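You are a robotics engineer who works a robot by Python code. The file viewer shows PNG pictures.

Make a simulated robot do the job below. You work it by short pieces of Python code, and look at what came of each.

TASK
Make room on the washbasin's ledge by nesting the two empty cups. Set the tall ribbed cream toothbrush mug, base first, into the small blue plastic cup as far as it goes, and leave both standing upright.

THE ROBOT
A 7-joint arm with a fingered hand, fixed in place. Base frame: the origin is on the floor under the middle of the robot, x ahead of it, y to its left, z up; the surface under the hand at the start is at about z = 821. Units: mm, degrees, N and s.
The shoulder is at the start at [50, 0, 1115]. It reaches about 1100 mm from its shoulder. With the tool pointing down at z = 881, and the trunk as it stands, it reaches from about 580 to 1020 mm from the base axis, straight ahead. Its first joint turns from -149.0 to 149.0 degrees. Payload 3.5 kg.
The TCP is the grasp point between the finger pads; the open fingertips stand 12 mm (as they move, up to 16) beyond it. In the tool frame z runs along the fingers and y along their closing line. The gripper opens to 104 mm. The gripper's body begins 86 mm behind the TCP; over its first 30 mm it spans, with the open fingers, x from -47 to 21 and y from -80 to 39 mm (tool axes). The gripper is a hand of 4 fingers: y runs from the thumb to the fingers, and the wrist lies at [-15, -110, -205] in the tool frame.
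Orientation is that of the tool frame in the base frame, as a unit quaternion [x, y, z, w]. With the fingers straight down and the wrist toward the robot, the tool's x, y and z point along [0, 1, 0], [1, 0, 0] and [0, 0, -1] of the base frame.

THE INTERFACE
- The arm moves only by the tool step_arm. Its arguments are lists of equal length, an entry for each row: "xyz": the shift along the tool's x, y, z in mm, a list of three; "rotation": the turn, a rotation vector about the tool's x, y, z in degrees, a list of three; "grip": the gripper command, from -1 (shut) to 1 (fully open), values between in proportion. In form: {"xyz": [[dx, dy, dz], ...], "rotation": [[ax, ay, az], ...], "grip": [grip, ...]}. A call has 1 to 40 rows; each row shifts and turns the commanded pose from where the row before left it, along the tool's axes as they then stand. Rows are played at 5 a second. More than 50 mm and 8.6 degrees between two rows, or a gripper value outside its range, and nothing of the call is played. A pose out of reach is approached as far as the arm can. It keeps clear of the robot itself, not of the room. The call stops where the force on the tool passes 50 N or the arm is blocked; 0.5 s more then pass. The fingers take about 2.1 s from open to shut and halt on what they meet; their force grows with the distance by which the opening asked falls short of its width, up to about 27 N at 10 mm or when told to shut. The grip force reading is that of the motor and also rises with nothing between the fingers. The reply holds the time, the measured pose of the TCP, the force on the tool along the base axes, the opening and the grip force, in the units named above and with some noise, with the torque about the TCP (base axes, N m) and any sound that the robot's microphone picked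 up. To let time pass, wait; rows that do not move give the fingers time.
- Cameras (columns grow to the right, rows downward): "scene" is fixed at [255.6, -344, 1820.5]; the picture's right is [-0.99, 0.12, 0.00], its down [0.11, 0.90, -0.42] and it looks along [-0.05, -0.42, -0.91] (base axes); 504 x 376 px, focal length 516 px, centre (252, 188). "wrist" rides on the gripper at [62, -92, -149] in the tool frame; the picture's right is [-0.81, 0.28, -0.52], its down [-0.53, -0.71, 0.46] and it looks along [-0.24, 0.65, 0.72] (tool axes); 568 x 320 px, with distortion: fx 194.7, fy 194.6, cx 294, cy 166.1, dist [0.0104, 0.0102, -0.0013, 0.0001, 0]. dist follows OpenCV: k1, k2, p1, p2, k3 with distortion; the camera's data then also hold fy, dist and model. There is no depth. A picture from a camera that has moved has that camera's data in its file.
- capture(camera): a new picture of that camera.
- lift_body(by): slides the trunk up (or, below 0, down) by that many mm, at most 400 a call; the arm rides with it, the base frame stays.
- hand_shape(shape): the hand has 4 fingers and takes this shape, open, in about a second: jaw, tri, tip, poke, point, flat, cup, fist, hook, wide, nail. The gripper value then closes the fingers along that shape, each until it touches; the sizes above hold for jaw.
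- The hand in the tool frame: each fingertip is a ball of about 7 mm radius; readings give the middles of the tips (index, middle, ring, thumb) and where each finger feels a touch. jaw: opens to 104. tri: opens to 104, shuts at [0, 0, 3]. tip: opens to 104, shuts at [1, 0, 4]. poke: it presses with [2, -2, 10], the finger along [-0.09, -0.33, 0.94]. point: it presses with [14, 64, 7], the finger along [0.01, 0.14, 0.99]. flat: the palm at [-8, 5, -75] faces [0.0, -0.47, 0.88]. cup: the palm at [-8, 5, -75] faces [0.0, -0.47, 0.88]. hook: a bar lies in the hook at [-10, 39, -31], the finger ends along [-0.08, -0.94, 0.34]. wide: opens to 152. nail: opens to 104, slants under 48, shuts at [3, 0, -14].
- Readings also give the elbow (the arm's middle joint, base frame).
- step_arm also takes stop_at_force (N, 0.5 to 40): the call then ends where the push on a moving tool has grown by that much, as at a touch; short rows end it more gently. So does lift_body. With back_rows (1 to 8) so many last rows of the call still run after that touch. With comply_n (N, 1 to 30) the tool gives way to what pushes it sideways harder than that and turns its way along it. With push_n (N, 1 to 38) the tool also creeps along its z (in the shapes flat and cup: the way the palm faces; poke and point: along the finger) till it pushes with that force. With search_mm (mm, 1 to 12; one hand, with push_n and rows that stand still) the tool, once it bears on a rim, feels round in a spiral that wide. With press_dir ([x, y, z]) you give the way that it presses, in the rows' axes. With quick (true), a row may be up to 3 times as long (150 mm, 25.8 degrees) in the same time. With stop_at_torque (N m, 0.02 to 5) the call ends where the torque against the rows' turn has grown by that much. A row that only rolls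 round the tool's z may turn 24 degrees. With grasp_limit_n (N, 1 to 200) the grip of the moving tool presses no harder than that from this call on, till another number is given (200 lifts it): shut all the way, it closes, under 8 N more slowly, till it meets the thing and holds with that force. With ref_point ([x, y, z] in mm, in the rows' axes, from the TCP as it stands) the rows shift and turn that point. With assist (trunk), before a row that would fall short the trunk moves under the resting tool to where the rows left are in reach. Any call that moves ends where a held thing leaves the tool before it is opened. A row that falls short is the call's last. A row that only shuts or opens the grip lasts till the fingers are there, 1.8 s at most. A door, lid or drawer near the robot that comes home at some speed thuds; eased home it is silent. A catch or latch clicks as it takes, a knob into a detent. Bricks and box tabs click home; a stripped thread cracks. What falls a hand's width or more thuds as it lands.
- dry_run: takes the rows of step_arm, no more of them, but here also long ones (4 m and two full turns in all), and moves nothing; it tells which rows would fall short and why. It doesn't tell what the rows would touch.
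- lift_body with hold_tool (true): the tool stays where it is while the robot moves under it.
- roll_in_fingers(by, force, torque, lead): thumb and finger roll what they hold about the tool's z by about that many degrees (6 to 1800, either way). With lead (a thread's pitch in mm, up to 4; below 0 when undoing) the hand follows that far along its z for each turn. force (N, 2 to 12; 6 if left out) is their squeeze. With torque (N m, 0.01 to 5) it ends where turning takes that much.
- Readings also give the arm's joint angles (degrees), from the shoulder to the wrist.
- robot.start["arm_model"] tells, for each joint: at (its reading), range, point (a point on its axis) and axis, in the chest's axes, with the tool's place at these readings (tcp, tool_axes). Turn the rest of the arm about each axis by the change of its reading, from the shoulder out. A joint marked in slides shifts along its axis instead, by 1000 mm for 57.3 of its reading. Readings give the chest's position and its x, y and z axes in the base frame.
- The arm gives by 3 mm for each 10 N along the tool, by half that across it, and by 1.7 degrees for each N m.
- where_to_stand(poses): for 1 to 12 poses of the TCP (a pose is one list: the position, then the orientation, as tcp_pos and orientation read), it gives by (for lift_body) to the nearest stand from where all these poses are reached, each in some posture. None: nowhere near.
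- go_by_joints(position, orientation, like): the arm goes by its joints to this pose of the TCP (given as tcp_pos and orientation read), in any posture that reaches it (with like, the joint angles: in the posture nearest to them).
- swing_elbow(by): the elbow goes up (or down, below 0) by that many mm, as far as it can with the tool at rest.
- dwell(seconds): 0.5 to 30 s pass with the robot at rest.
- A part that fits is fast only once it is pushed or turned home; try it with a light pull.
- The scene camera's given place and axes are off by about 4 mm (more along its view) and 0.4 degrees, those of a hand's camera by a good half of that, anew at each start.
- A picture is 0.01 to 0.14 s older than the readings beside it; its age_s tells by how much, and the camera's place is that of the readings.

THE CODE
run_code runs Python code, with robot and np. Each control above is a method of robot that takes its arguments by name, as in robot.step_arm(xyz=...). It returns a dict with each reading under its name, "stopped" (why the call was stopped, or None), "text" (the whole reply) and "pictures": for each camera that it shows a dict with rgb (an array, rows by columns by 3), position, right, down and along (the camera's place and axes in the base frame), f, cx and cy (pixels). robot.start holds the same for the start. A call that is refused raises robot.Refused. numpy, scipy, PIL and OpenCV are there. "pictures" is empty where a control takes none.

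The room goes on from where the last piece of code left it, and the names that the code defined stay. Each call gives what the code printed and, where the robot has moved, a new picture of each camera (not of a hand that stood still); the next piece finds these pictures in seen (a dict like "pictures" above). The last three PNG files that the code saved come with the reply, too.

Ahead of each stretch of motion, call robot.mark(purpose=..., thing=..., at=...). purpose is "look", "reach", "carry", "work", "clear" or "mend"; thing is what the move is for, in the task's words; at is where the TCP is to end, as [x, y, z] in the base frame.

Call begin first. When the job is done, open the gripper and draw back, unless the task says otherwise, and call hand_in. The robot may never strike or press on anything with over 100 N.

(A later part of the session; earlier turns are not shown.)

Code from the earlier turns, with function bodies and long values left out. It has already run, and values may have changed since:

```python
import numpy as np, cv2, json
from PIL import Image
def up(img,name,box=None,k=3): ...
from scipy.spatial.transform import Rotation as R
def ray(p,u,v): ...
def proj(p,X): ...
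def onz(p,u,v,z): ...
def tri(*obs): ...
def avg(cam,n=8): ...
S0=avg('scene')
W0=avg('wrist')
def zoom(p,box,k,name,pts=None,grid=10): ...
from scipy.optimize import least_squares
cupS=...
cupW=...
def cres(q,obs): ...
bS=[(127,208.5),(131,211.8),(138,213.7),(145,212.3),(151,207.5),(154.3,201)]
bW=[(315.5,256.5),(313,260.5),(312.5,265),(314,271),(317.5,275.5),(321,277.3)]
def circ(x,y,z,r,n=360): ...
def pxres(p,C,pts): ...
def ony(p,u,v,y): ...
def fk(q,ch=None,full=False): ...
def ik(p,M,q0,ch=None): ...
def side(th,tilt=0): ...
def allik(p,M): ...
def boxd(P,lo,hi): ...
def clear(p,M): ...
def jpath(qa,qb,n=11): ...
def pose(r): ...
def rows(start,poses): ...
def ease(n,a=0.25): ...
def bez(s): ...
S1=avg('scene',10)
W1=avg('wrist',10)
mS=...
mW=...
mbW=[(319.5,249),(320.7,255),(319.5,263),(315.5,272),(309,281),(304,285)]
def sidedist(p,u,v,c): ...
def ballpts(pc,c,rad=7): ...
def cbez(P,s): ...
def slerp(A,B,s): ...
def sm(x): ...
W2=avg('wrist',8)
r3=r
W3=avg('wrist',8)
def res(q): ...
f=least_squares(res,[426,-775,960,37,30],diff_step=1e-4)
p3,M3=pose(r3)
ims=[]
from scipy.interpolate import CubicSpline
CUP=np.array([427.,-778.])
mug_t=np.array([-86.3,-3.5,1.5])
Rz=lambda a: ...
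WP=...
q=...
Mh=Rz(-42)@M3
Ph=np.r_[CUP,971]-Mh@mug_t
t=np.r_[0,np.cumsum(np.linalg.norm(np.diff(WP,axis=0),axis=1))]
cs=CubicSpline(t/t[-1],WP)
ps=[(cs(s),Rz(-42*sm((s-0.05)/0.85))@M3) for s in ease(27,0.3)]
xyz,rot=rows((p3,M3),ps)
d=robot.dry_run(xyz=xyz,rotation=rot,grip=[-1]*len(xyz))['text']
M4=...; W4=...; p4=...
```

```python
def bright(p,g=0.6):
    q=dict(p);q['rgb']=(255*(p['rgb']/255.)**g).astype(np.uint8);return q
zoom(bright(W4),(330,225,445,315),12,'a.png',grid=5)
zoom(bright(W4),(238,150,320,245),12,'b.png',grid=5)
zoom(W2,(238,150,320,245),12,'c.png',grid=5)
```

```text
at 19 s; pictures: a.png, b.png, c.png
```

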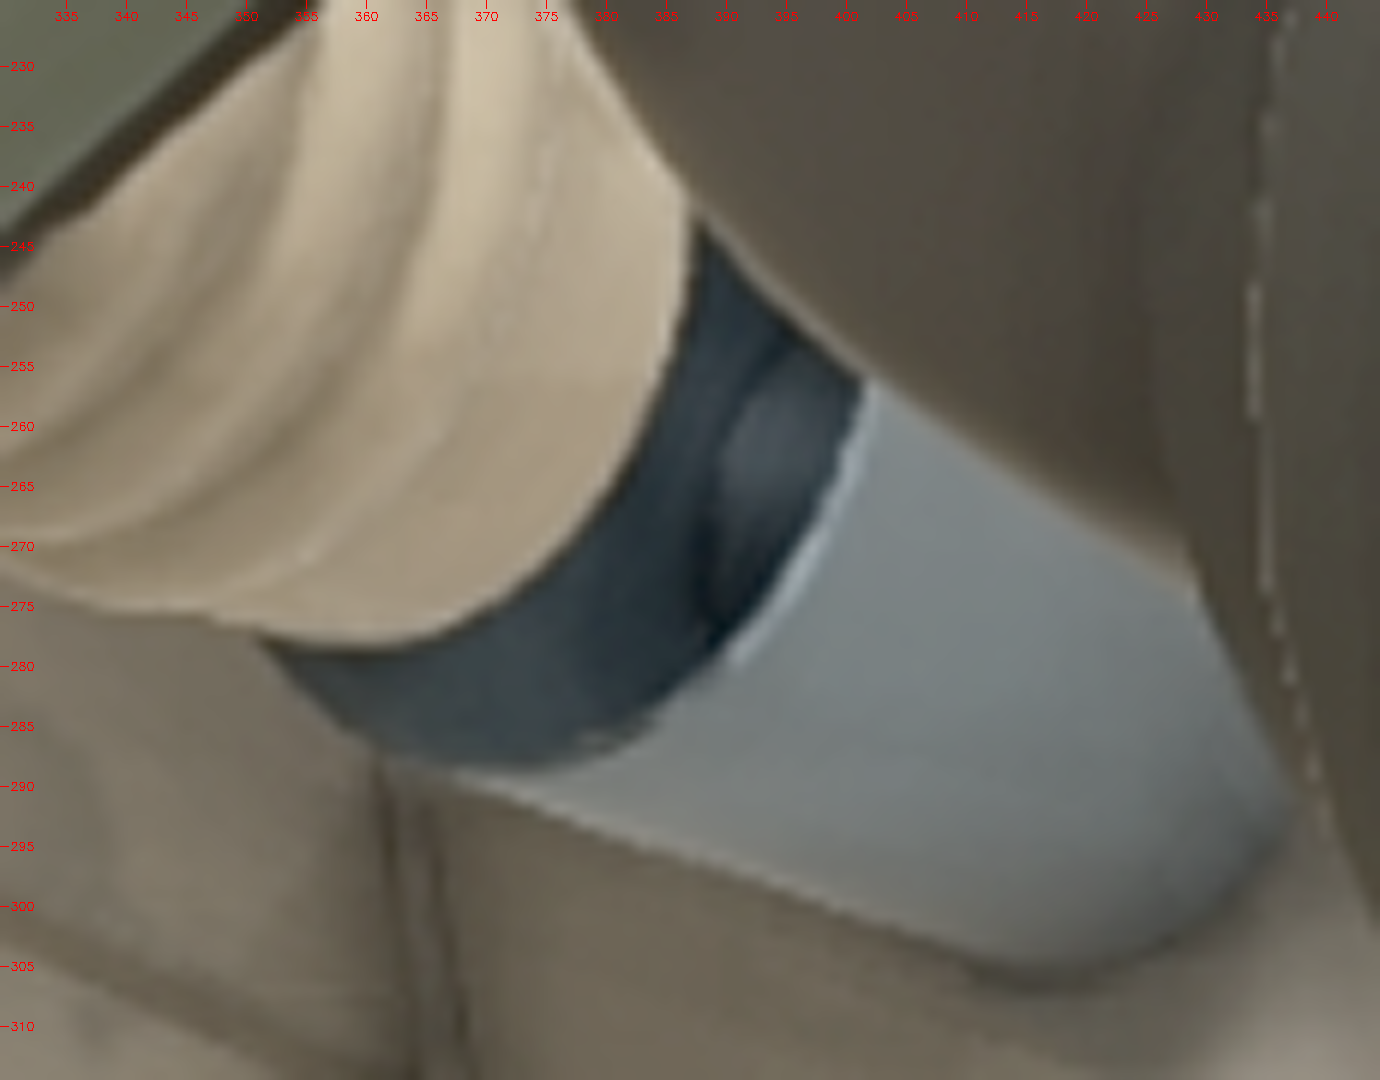

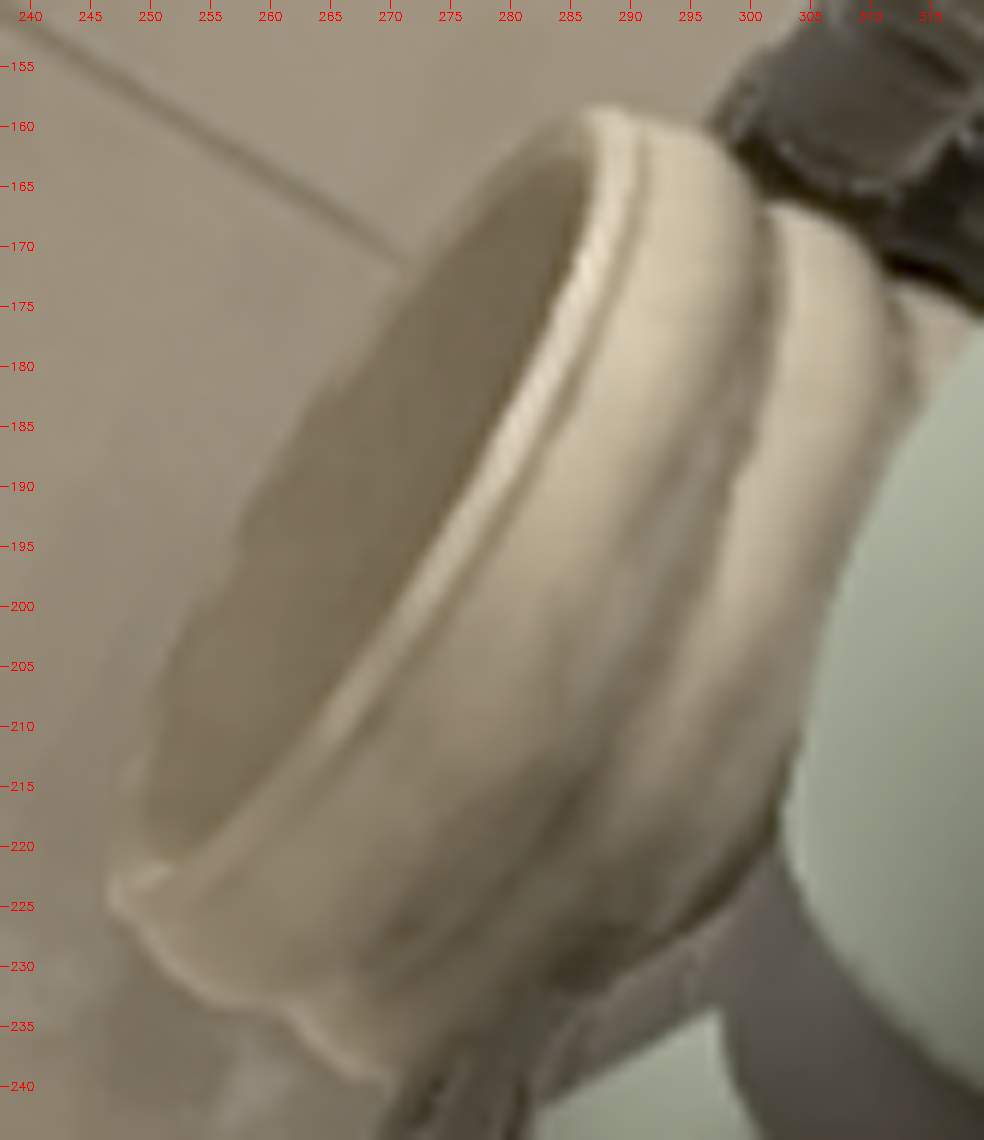

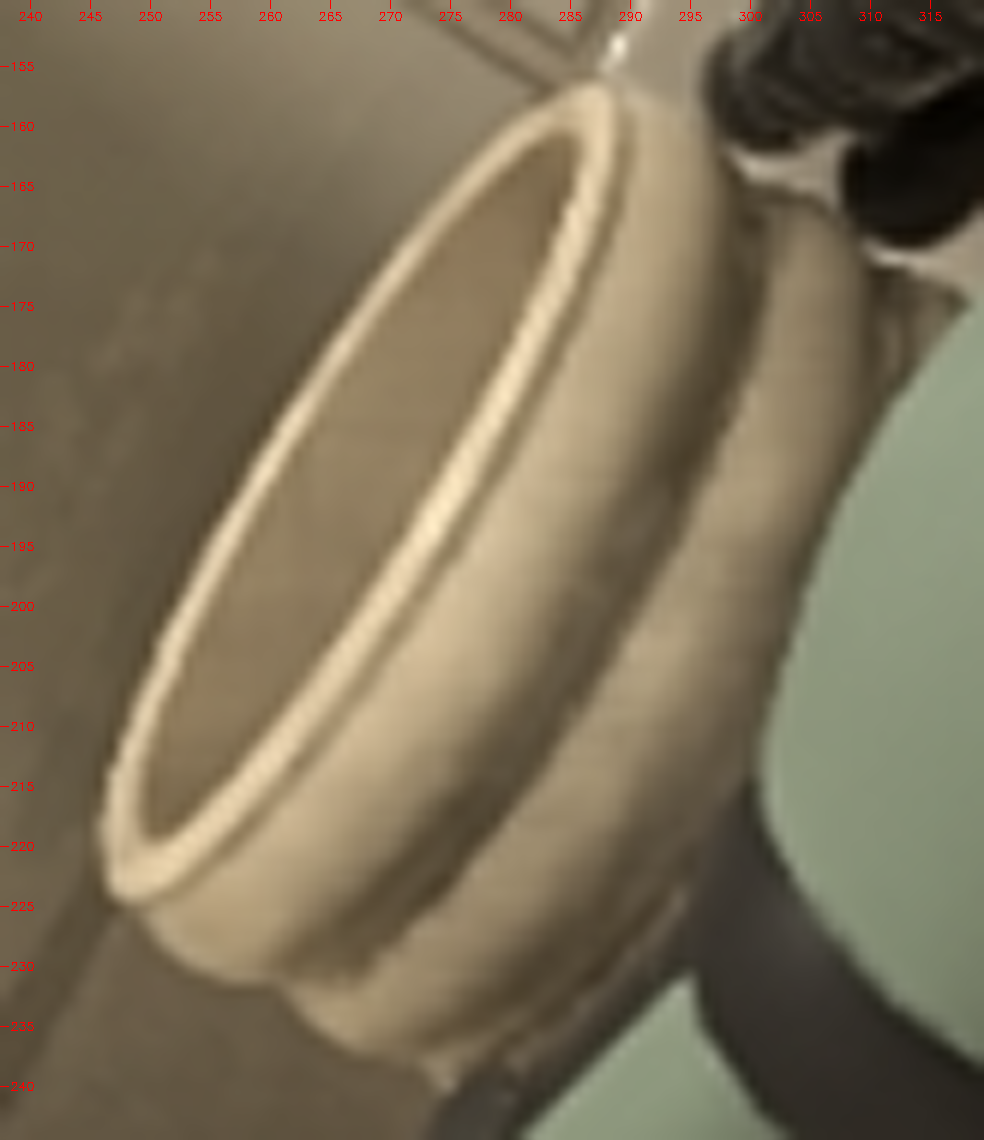

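```python
def Z(pts,x0,y0,k): return [(x/k+x0-.5,y/k+y0-.5) for x,y in pts]
mb4=Z([(693,215),(686,290),(667,380),(635,457),(590,517),(530,575),(470,617),(410,641),(350,647)],330,225,12)
cr4=Z([(868,385),(850,455),(812,540),(770,610),(725,668),(670,718),(600,757),(520,773),(440,768),(360,742),(300,695),(258,642)],330,225,12)
cb4=Z([(1287,830),(1240,888),(1180,938),(1110,972),(1045,985)],330,225,12)
mr4=Z([(603,120),(610,180),(590,270),(555,355),(500,465),(440,560),(380,650),(320,738),(240,830),(160,892),(125,895)],238,150,12)
mr2=Z([(590,98),(600,160),(570,250),(530,340),(480,440),(430,525),(370,620),(300,720),(230,805),(170,865),(130,880),(122,820),(140,730),(180,620),(240,505),(300,400),(370,290),(440,200),(510,133)],238,150,12)
mrS4=Z([(245,335),(275,372),(320,398),(375,410),(430,404),(480,380),(515,355),(550,310),(568,282)],70,125,9)
cams={'S0':S0,'W0':W0,'W1':W1,'W2':W2,'W4':W4}
def adj(p,d,local):
    B=np.stack([p['right'],p['down'],p['along']],1);B=R.from_matrix(B).as_matrix()
    Bn=B@R.from_rotvec(np.radians(d[3:])).as_matrix()
    q=dict(p);q['position']=np.array(p['position'])+B@d[:3];q['right'],q['down'],q['along']=Bn.T;return q
def circ3(c,ax,r,n=360):
    a=np.cross(ax,[0,1,0]);a/=np.linalg.norm(a);b=np.cross(ax,a);t=np.linspace(0,2*np.pi,n,endpoint=False);return c+r*(np.cos(t)[:,None]*a+np.sin(t)[:,None]*b)
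names='mx my zl H rt rb cx cy ch cr cb hx hy hz ax ay'.split()
x0=np.r_[73,-764,890,114,32.5,30,427,-778,65,37.3,29,428,-776,972,0,0,np.zeros(12),np.zeros(12)]
def model(x):
    mx,my,zl,H,rt,rb,cx,cy,ch,cr,cb,hx,hy,hz,ax,ay=x[:16]
    Sx=adj(S0,x[16:22],0);Ws=[]
    for i,w in enumerate((W0,W1,W2,W4)):
        a=adj(w,x[22:28],1);a['position']=a['position']+x[28+3*i:31+3*i];Ws.append(a)
    A=np.array([np.radians(ax),np.radians(ay),1]);A/=np.linalg.norm(A);hb=np.array([hx,hy,hz])
    mr=circ(mx,my,zl+H,rt);mbb=circ(mx,my,zl,rb);crr=circ(cx,cy,zl+ch,cr);cbb=circ(cx,cy,zl,cb)
    return Sx,Ws,mr,mbb,crr,cbb,circ3(hb,A,rb),circ3(hb+A*H,A,rt)
def bres(x,parts=False):
    Sx,Ws,mr,mbb,crr,cbb,hbb,hrr=model(x)
    L=[pxres(Sx,mr,mS),pxres(Ws[1],mr,mW),pxres(Ws[2],mr,mr2),pxres(Ws[1],mbb,mbW),pxres(Sx,crr,cupS),pxres(Sx,cbb,bS),pxres(Ws[0],crr,cupW),pxres(Ws[0],cbb,bW),pxres(Ws[3],crr,cr4),pxres(Ws[3],cbb,cb4),pxres(Ws[3],hbb,mb4),pxres(Ws[3],hrr,mr4),pxres(Sx,hrr,mrS4)]
    if parts: return [(round(np.mean(l),2),round(np.std(l),2)) for l in L]
    ty=(np.r_[x[0],x[1],976]-p3)@M3[:,1]
    return np.r_[np.concatenate(L)/0.5,x[16:19]/3,x[19:22]/0.3,x[22:25]/2,x[25:28]/0.2,x[28:40]/0.6,(ty+3.3)/1.0,(x[13]-(x[2]+p4[2]-p3[2]-1))/0.7,x[14]/1.0,(x[15]+.18)/1.0]
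f=least_squares(bres,x0,x_scale=1.0,diff_step=None,jac='3-point');X=f.x
cov=np.linalg.inv(f.jac.T@f.jac)
print({n:(round(v,1),round(s,1)) for n,v,s in zip(names,X,np.sqrt(np.diag(cov)))});print(X[16:].round(2));print(bres(X,True))
for i,j in ((11,6),(12,7)): print('offset',X[i]-X[j],np.sqrt(cov[i,i]+cov[j,j]-2*cov[i,j]))
Sx,Ws,mr,mbb,crr,cbb,hbb,hrr=model(X)
zoom(bright(W4),(230,140,460,320),6,'b.png',np.concatenate([proj(Ws[3],c[::5]) for c in (crr,cbb,hbb,hrr)]))
```

```text
{'mx': (np.float64(73.1), np.float64(0.6)), 'my': (np.float64(-762.3), np.float64(1.3)), 'zl': (np.float64(892.0), np.float64(1.3)), 'H': (np.float64(113.0), np.float64(0.9)), 'rt': (np.float64(32.2), np.float64(0.2)), 'rb': (np.float64(30.8), np.float64(0.7)), 'cx': (np.float64(425.4), np.float64(0.6)), 'cy': (np.float64(-776.4), np.float64(1.1)), 'ch': (np.float64(64.5), np.float64(0.9)), 'cr': (np.float64(37.3), np.float64(0.2)), 'cb': (np.float64(30.1), np.float64(0.5)), 'hx': (np.float64(430.0), np.float64(0.9)), 'hy': (np.float64(-773.7), np.float64(1.2)), 'hz': (np.float64(973.5), np.float64(1.4)), 'ax': (np.float64(-0.4), np.float64(0.3)), 'ay': (np.float64(-0.5), np.float64(0.3))}
[-0.43  2.3  -2.04  0.07  0.06 -0.08 -1.66  1.25  1.08 -0.31 -0.04  0.
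 -0.03  0.07 -0.01  0.36 -0.02  0.24 -0.17 -0.05 -0.44 -0.18 -0.1   0.16]
[(np.float64(-0.1), np.float64(0.11)), (np.float64(0.35), np.float64(0.32)), (np.float64(0.08), np.float64(0.42)), (np.float64(-0.08), np.float64(0.39)), (np.float64(0.14), np.float64(0.18)), (np.float64(-0.11), np.float64(0.16)), (np.float64(0.18), np.float64(0.29)), (np.float64(-0.39), np.float64(0.24)), (np.float64(-0.16), np.float64(0.26)), (np.float64(0.2), np.float64(0.4)), (np.float64(0.02), np.float64(0.24)), (np.float64(0.08), np.float64(0.26)), (np.float64(-0.22), np.float64(0.36))]
offset 4.647132602223337 0.7012151059997536
offset 2.7537702997020688 0.6431333373762215
at 19 s; pictures: b.png
```

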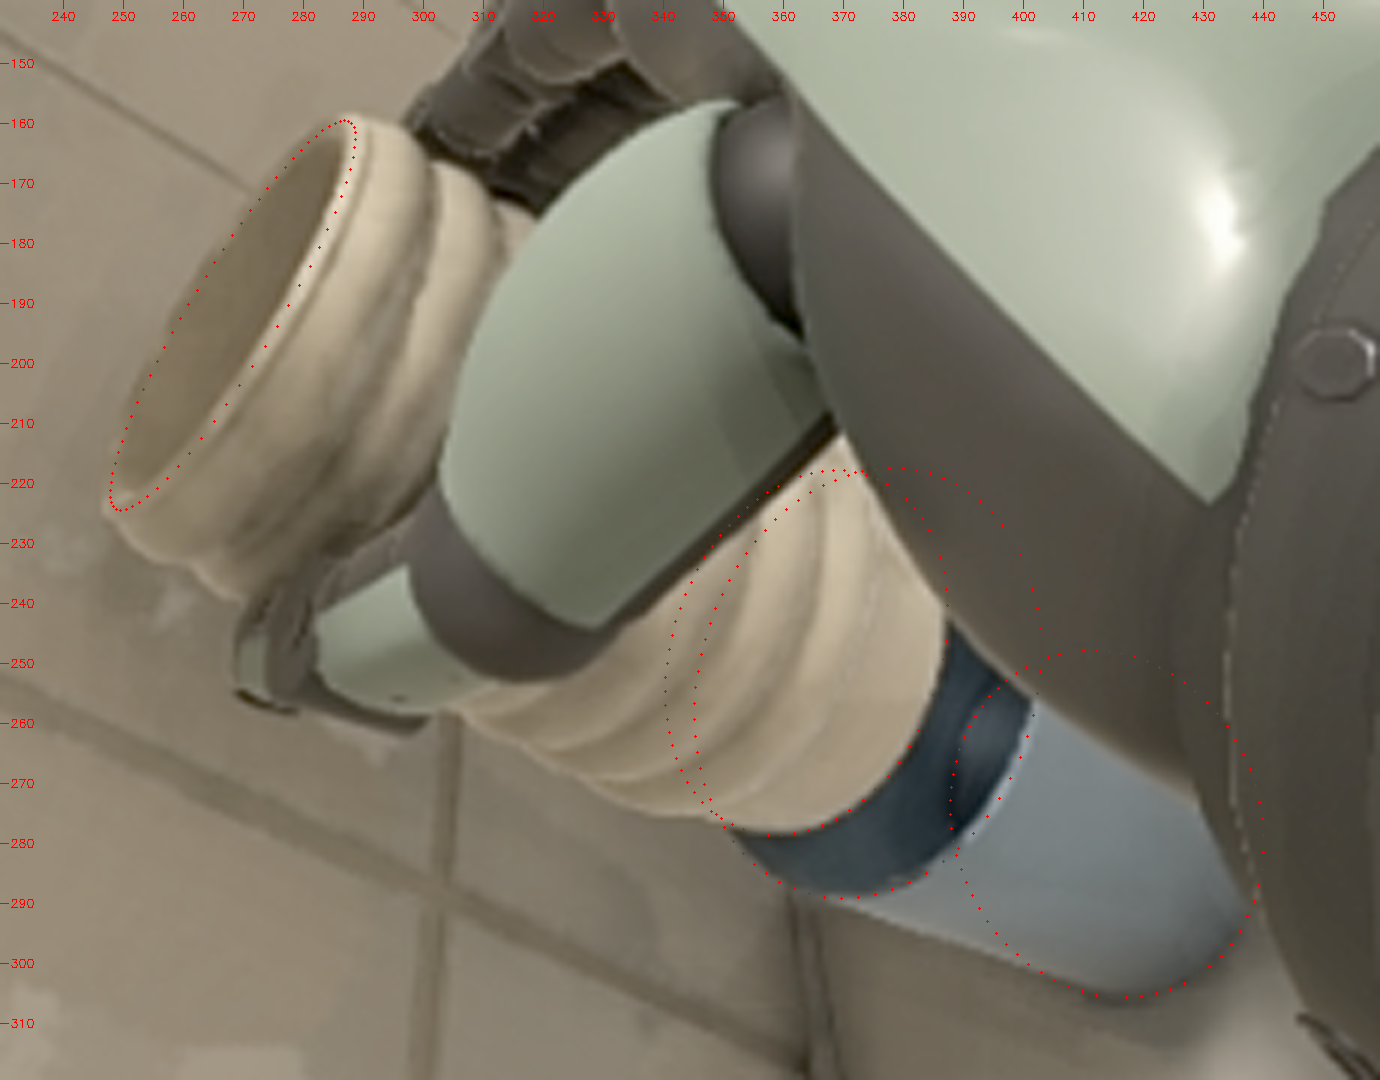

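```python
hb=X[11:14];base_t=M4.T@(hb-p4);print(base_t)
A=np.array([np.radians(X[14]),np.radians(X[15]),1]);Rc=R.from_rotvec(np.cross(A,[0,0,1])*0.8).as_matrix()
M5=Rc@M4
dz=np.cumsum([2,4,4,4,3,3,3]+[2]*21)
fr=[.4,.8,1]+[1]*25
ps=[]
for z,s in zip(dz,fr):
    M=slerp(M4,M5,s);b=hb+np.r_[(X[6:8]-hb[:2])*s,-z];ps.append((b-M@base_t,M))
xyz,rot=rows((p4,M4),ps);print(ps[-1][0])
robot.mark(purpose='carry',thing='tall ribbed cream toothbrush mug into the small blue plastic cup',at=(ps[-1][0]+[0,0,18]).round(1).tolist())
r=robot.step_arm(xyz=xyz,rotation=rot,grip=[-1]*len(xyz),stop_at_force=3);print(r['text'])
r5=r;p5,M5m=pose(r5);print('base',p5+M5m@base_t,'depth',X[2]+X[8]-(p5+M5m@base_t)[2])
S5=avg('scene',8); W5=avg('wrist',8)
zoom(S5,(70,125,210,250),8,'a.png')
zoom(bright(W5),(230,140,460,320),6,'b.png')
```

```text
[-85.62739605  -4.4696648   -0.94589855]
[ 421.2929613  -775.88427642  994.12024783]
time_s: 23.4
tcp_pos: [420.3, -778.0, 1017.5]
orientation: [0.43, -0.559, 0.429, 0.565]
contact_force: [0.3, -0.5, -2.2]
torque: [-0.03, -0.01, -0.03]
opening: 59.6
gripper_force: 15.7
shape: jaw
fingertips: [[5.0, 33.3, 4.1], [-10.7, 33.3, 3.6], [-27.8, 32.7, -0.2], [0.6, -43.1, 2.9]]
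touch: [[4.7, 27.5, 4.1], [-10.5, 27.7, 4.2], [-27.7, 28.0, 0.0], [1.2, -38.0, 2.8]]
joint angles: [48.9, 81.7, 11.9, 11.9, 90.0, 93.3, 8.1]
elbow: [515.0, -535.8, 1013.7]
joints allow a turn about the tool's z of: [160.0, -170.0]
trunk travel left (down, up): [-600.0, 110.0]
chest position: [-1.0, 0.4, 1117.4]
chest axes: [[1.0, 0.0, 0.0004], [0.0, 1.0, 0.0002], [-0.0004, -0.0002, 1.0]]
stopped in row 19: the force on the tool changed by as much as was asked; the commanded pose now lies on the row's line, as far along as the tool got
base [ 424.21046683 -778.60587202  931.84216469] depth 24.645476360090925
at 23 s; pictures: scene, wrist, a.png, b.png
```

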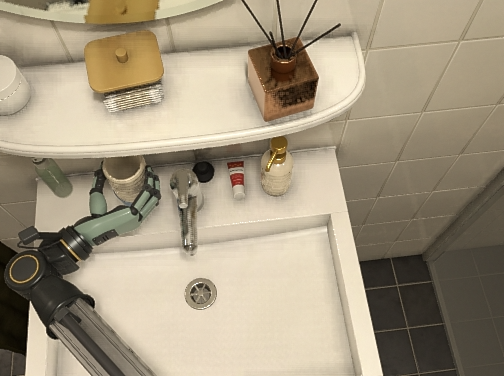

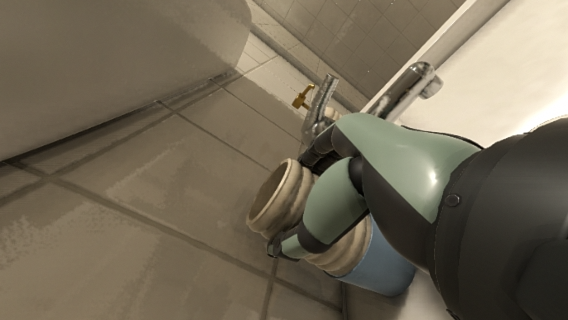

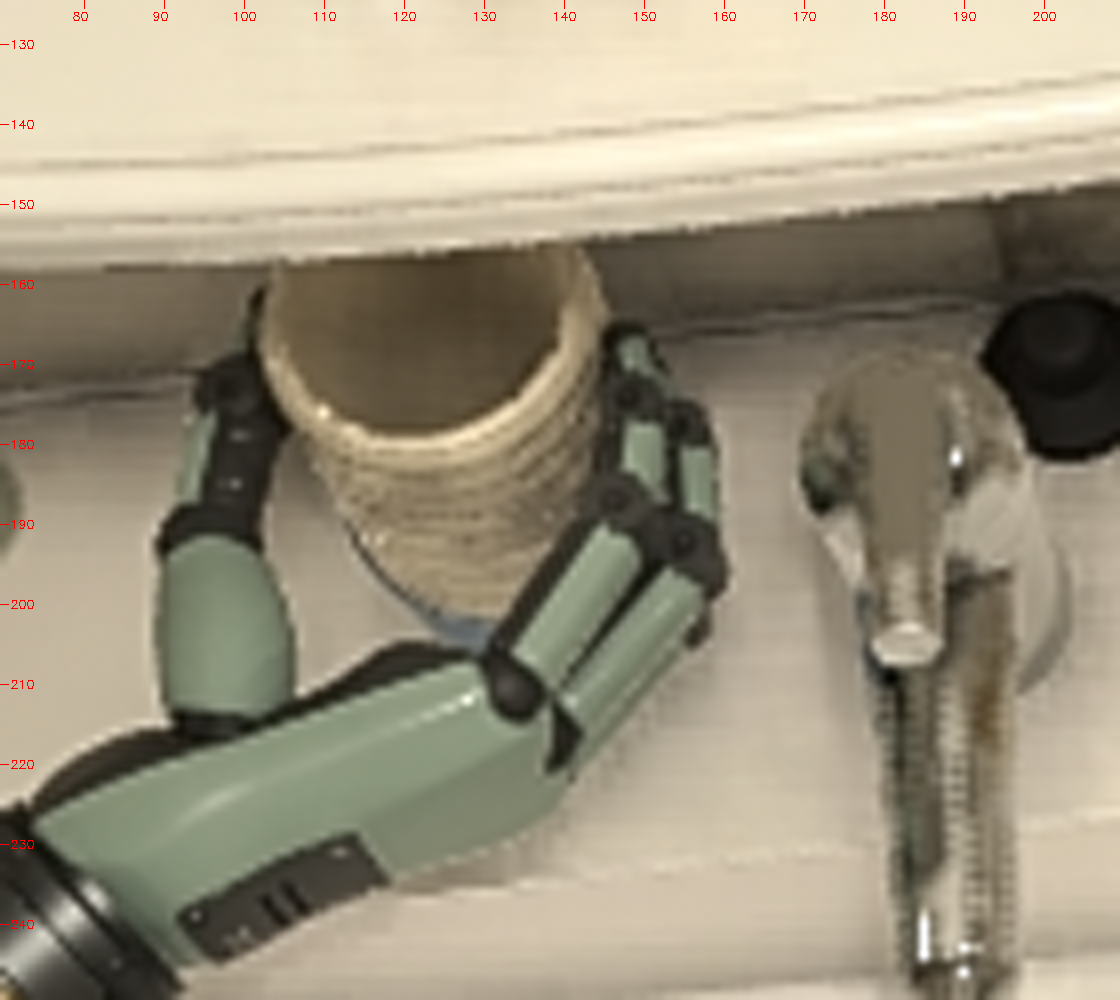

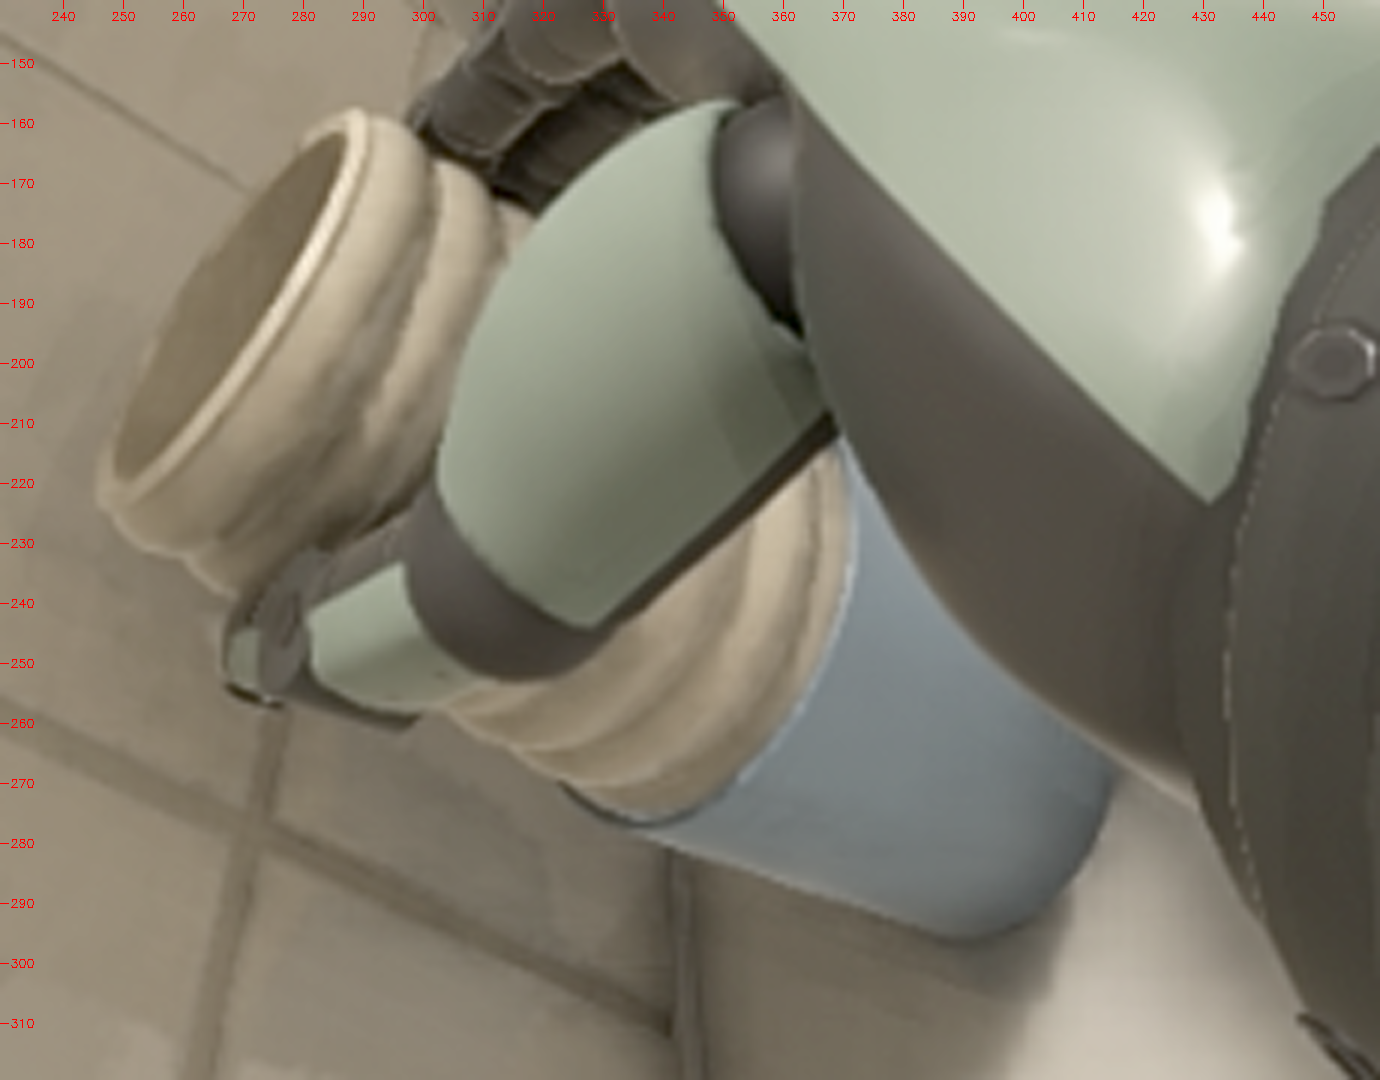

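```python
def meanread(n=25):
    F=[];T=[];P=[]
    for i in range(n):
        c=robot.capture(camera='wrist');F.append(c['contact_force']);T.append(c['torque']);P.append(c['tcp_pos'])
    return np.mean(F,0).round(2),np.std(F,0).round(2),np.mean(T,0).round(3),np.mean(P,0).round(1),c['time_s']
try: print(meanread())
except Exception as e: print('err',e)
def snap(p,C,sel,mode,w=2.0,ch=None):
    # subpixel edge (mode 0), or bright ridge (mode 1), along normals of a projected circle
    from scipy.ndimage import map_coordinates,gaussian_filter1d
    P=proj(p,C);im=p['rgb'].astype(float);out=[]
    for i in range(0,len(P),6):
        if not sel(*P[i]): continue
        t=P[(i+1)%len(P)]-P[i-1];n=np.array([t[1],-t[0]]);n/=np.linalg.norm(n);s=np.arange(-w-1,w+1.01,.1)
        v=np.stack([map_coordinates(im[:,:,c],[P[i,1]+s*n[1],P[i,0]+s*n[0]],order=3) for c in range(3)],1)
        g=np.linalg.norm(np.gradient(v,axis=0),axis=1) if mode==0 else v.sum(1)
        g=gaussian_filter1d(g,3);g[:10]=0;g[-10:]=0;out.append(P[i]+s[np.argmax(g)]*n)
    return out
zoom(bright(W5),(310,200,425,305),12,'a.png',grid=5)
zoom(bright(W5),(238,150,320,245),12,'b.png',grid=5)
```

```text
err 'contact_force'
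at 23 s; pictures: a.png, b.png
```

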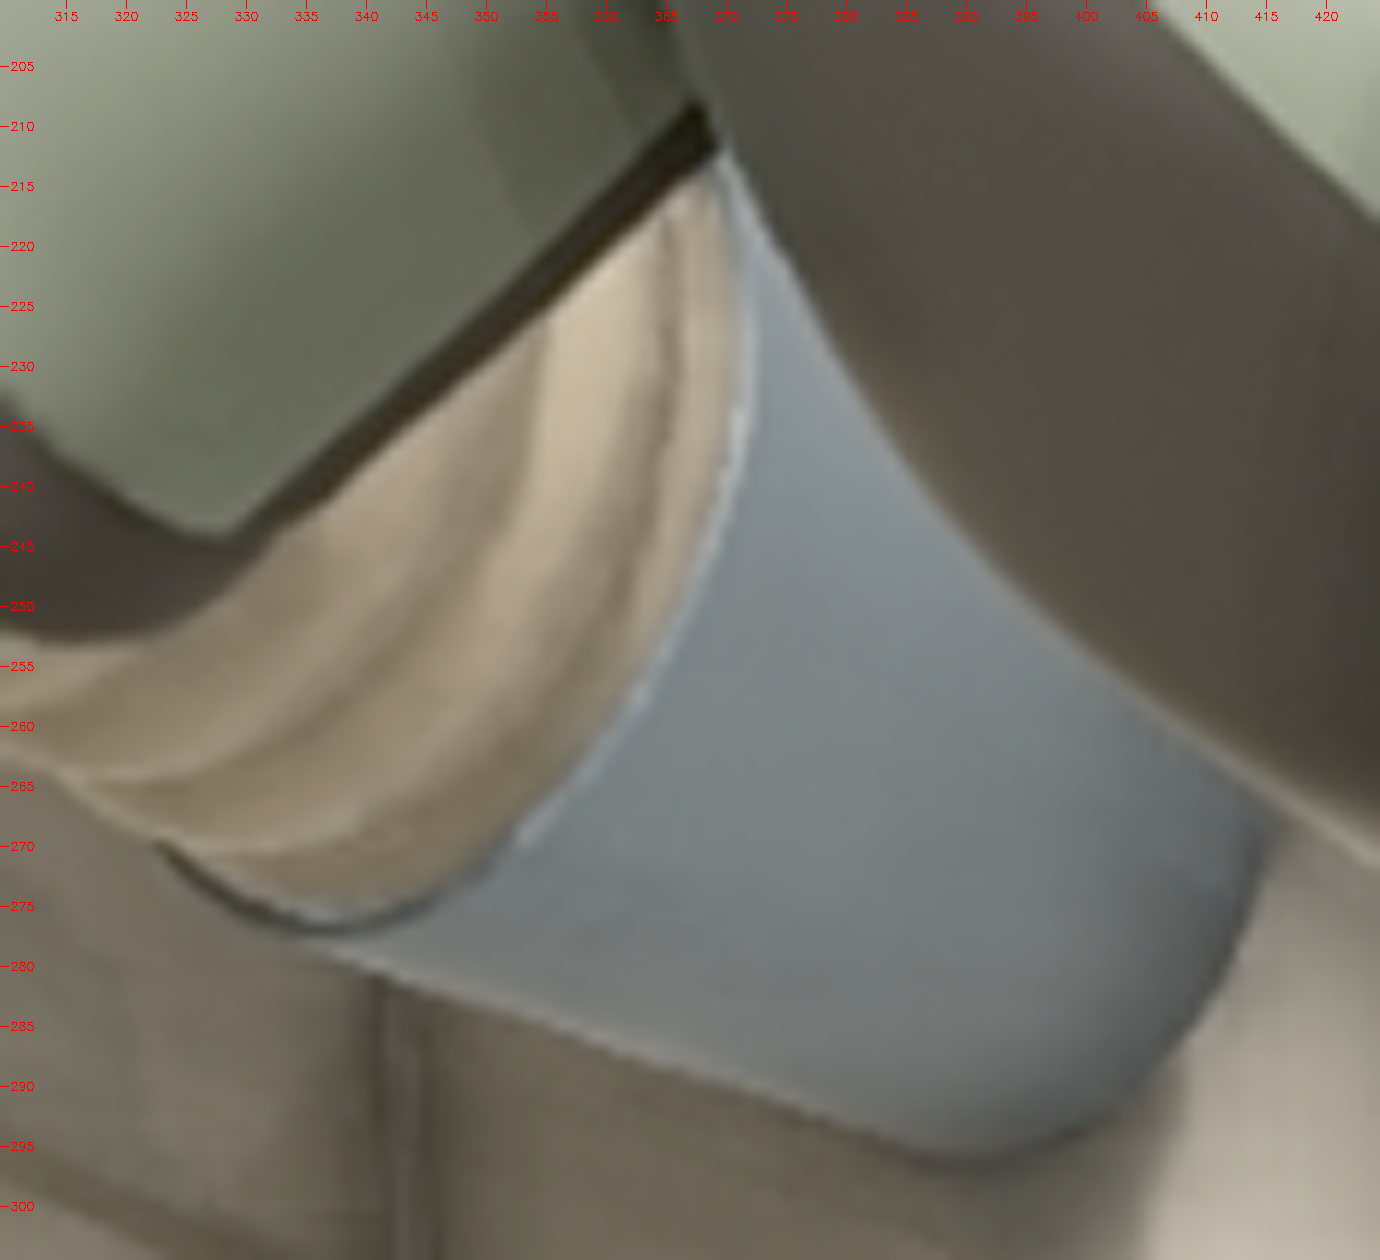

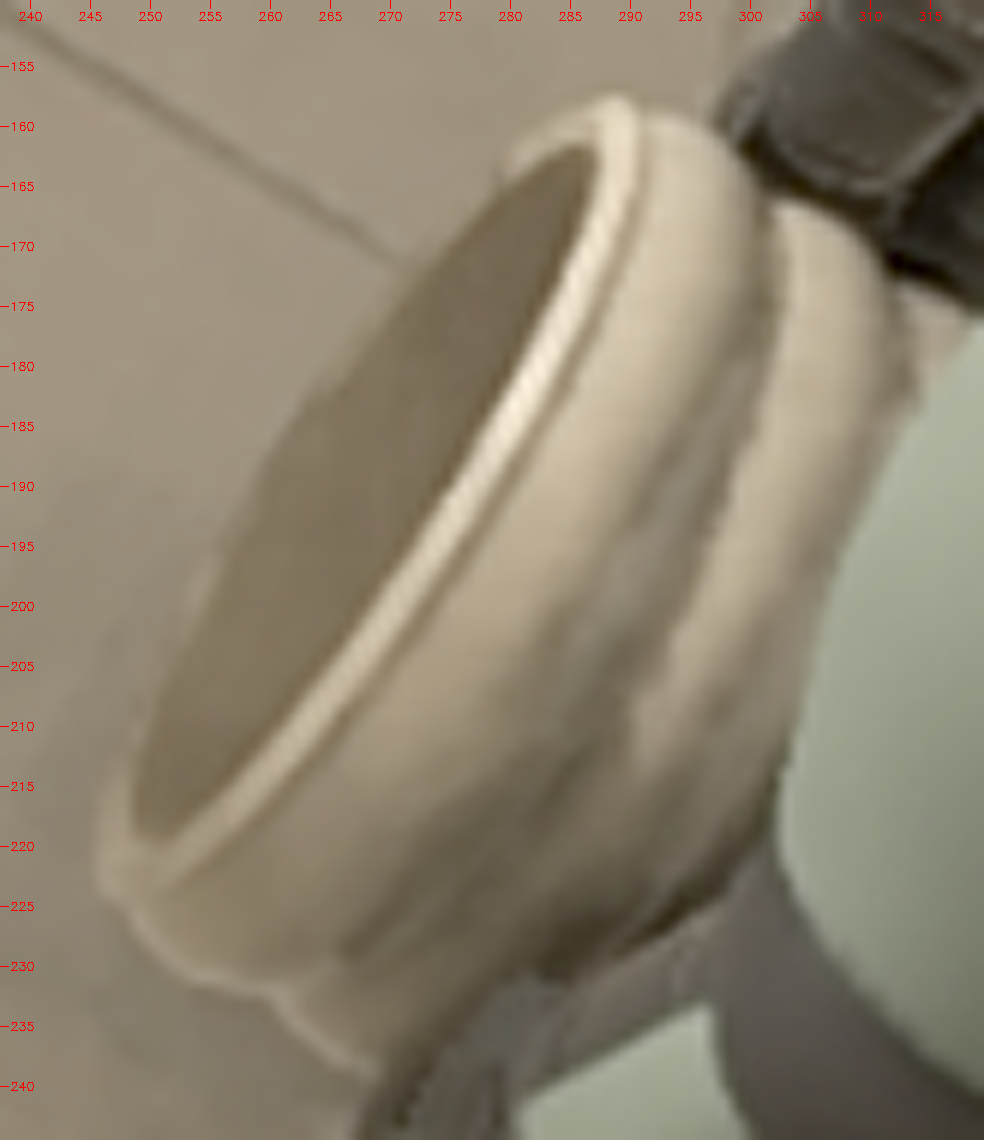

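```python
cr5=Z([(725,175),(748,280),(745,390),(725,500),(685,610),(635,705),(575,790),(515,845),(450,895),(390,925),(325,936),(260,922),(200,888),(158,848)],310,200,12)
cb5=Z([(1266,850),(1243,935),(1200,1015),(1150,1078),(1090,1122),(1030,1150),(970,1160)],310,200,12)
mr5=Z([(612,108),(620,160),(600,230),(555,335),(500,435),(440,535),(375,635),(305,730),(235,815),(165,868),(125,878),(116,820),(550,133)],238,150,12)
mrS5=Z([(268,335),(285,378),(325,415),(380,438),(440,438),(500,412),(545,370),(572,320),(575,275)],70,125,8)
Sx=adj(S0,X[16:22],0)
def wadj(w): 
    a=adj(w,X[22:28],1);a['position']=a['position']+X[37:40];return a
def axv(a,b): A=np.array([np.radians(a),np.radians(b),1]);return A/np.linalg.norm(A)
Wx=wadj(W5)
def fcup(q): 
    A=axv(*q[3:5]);return np.r_[np.r_[pxres(Wx,circ3(q[:3]+A*X[8],A,X[9]),cr5),pxres(Wx,circ3(q[:3],A,X[10]),cb5)]/.4]
f=least_squares(fcup,[425,-777,892,0,0],jac='3-point');print('cup free',f.x.round(1),np.sqrt(np.diag(np.linalg.inv(f.jac.T@f.jac))).round(1),np.std(f.fun))
f=least_squares(lambda q:fcup(np.r_[q,X[2],0,0]),[425,-777],jac='3-point');print('cup flat',f.x.round(1),np.std(f.fun));cupxy=f.x
def fm(q):
    A=axv(*q[3:5]);C=circ3(q[:3],A,X[4]);return np.r_[pxres(Wx,C,mr5),pxres(Sx,C,mrS5)]/np.float64(.4)
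f=least_squares(fm,[425,-777,1045,0,0],jac='3-point');print('mug top',f.x.round(1),np.sqrt(np.diag(np.linalg.inv(f.jac.T@f.jac))).round(1),np.std(f.fun))
Wx4=wadj(W4)
def fm4(q):
    A=axv(*q[3:5]);C=circ3(q[:3],A,X[4]);return np.r_[pxres(Wx4,C,mr4),pxres(Sx,C,mrS4)]/np.float64(.4)
f=least_squares(fm4,[425,-777,1085,0,0],jac='3-point');print('mug top before',f.x.round(1), 'model',hb+axv(*X[14:16])*X[3])
print(M5m.round(4))
```

```text
cup free [ 4.241e+02 -7.805e+02  8.916e+02  3.000e-01 -2.000e-01] [0.5 0.8 1.1 0.3 0.3] 0.4895731451671009
cup flat [ 424.6 -780.4] 0.6974786472308168
mug top [ 4.2460e+02 -7.7700e+02  1.0457e+03 -7.0000e-01  6.0000e-01] [0.2 0.3 0.2 0.4 0.4] 0.4118675396980156
mug top before [ 4.291e+02 -7.749e+02  1.087e+03  4.000e-01  9.000e-01] model [ 429.2849436  -774.62506792 1086.43895385]
[[ 0.0076 -0.9649 -0.2626]
 [ 0.004   0.2626 -0.9649]
 [ 1.      0.0063  0.0059]]
at 23 s; pictures: none, as the robot has not moved
```

```python
rv=M5m.T@np.array([2.0,0,0])   # about +x of the base: top goes toward -y
n=9
rot=[(rv/2).tolist()]*2+[[0,0,0]]*(n-2)
robot.mark(purpose='work',thing='tall ribbed cream toothbrush mug into the small blue plastic cup',at=(p5+[0,-2.5,-3]).round(1).tolist())
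r=robot.step_arm(xyz=[[0,0,0]]*n,rotation=rot,grip=[-1]*n,ref_point=[-75,-4.5,0],push_n=4,press_dir=[-1,0,0]);print(r['text'])
r6=r;p6,M6=pose(r6);print(M6.round(4))
S6=avg('scene',8); W6=avg('wrist',8)
zoom(S6,(70,125,210,250),8,'c.png')
zoom(bright(W6),(310,200,425,305),12,'a.png',grid=5)
zoom(bright(W6),(238,150,320,245),12,'b.png',grid=5)
```

```text
time_s: 25.3
tcp_pos: [418.7, -778.2, 1016.7]
orientation: [-0.438, 0.567, -0.422, -0.556]
contact_force: [0.4, 0.8, 1.8]
mean force: [-0.2, 0.59, 2.14]
torque: [-0.04, -0.02, 0.01]
opening: 59.5
gripper_force: 15.9
shape: jaw
fingertips: [[6.0, 32.5, 3.7], [-10.7, 33.3, 3.6], [-27.8, 32.7, -0.2], [0.6, -43.1, 2.9]]
touch: [[6.0, 28.7, 3.7], [-11.3, 28.4, 3.7], [-28.1, 28.6, 0.4], [0.9, -37.5, 3.4]]
joint angles: [49.1, 82.1, 11.9, 11.9, 91.3, 93.0, 6.6]
elbow: [515.3, -536.6, 1015.7]
joints allow a turn about the tool's z of: [160.0, -170.0]
trunk travel left (down, up): [-600.0, 110.0]
chest position: [-1.2, 0.8, 1117.5]
chest axes: [[1.0, 0.0, 0.0005], [0.0, 1.0, -0.0002], [-0.0005, 0.0002, 1.0]]
[[ 0.0014 -0.9654 -0.2607]
 [-0.0274  0.2606 -0.9651]
 [ 0.9996  0.0085 -0.0261]]
at 25 s; pictures: scene, wrist, c.png, a.png, b.png
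```

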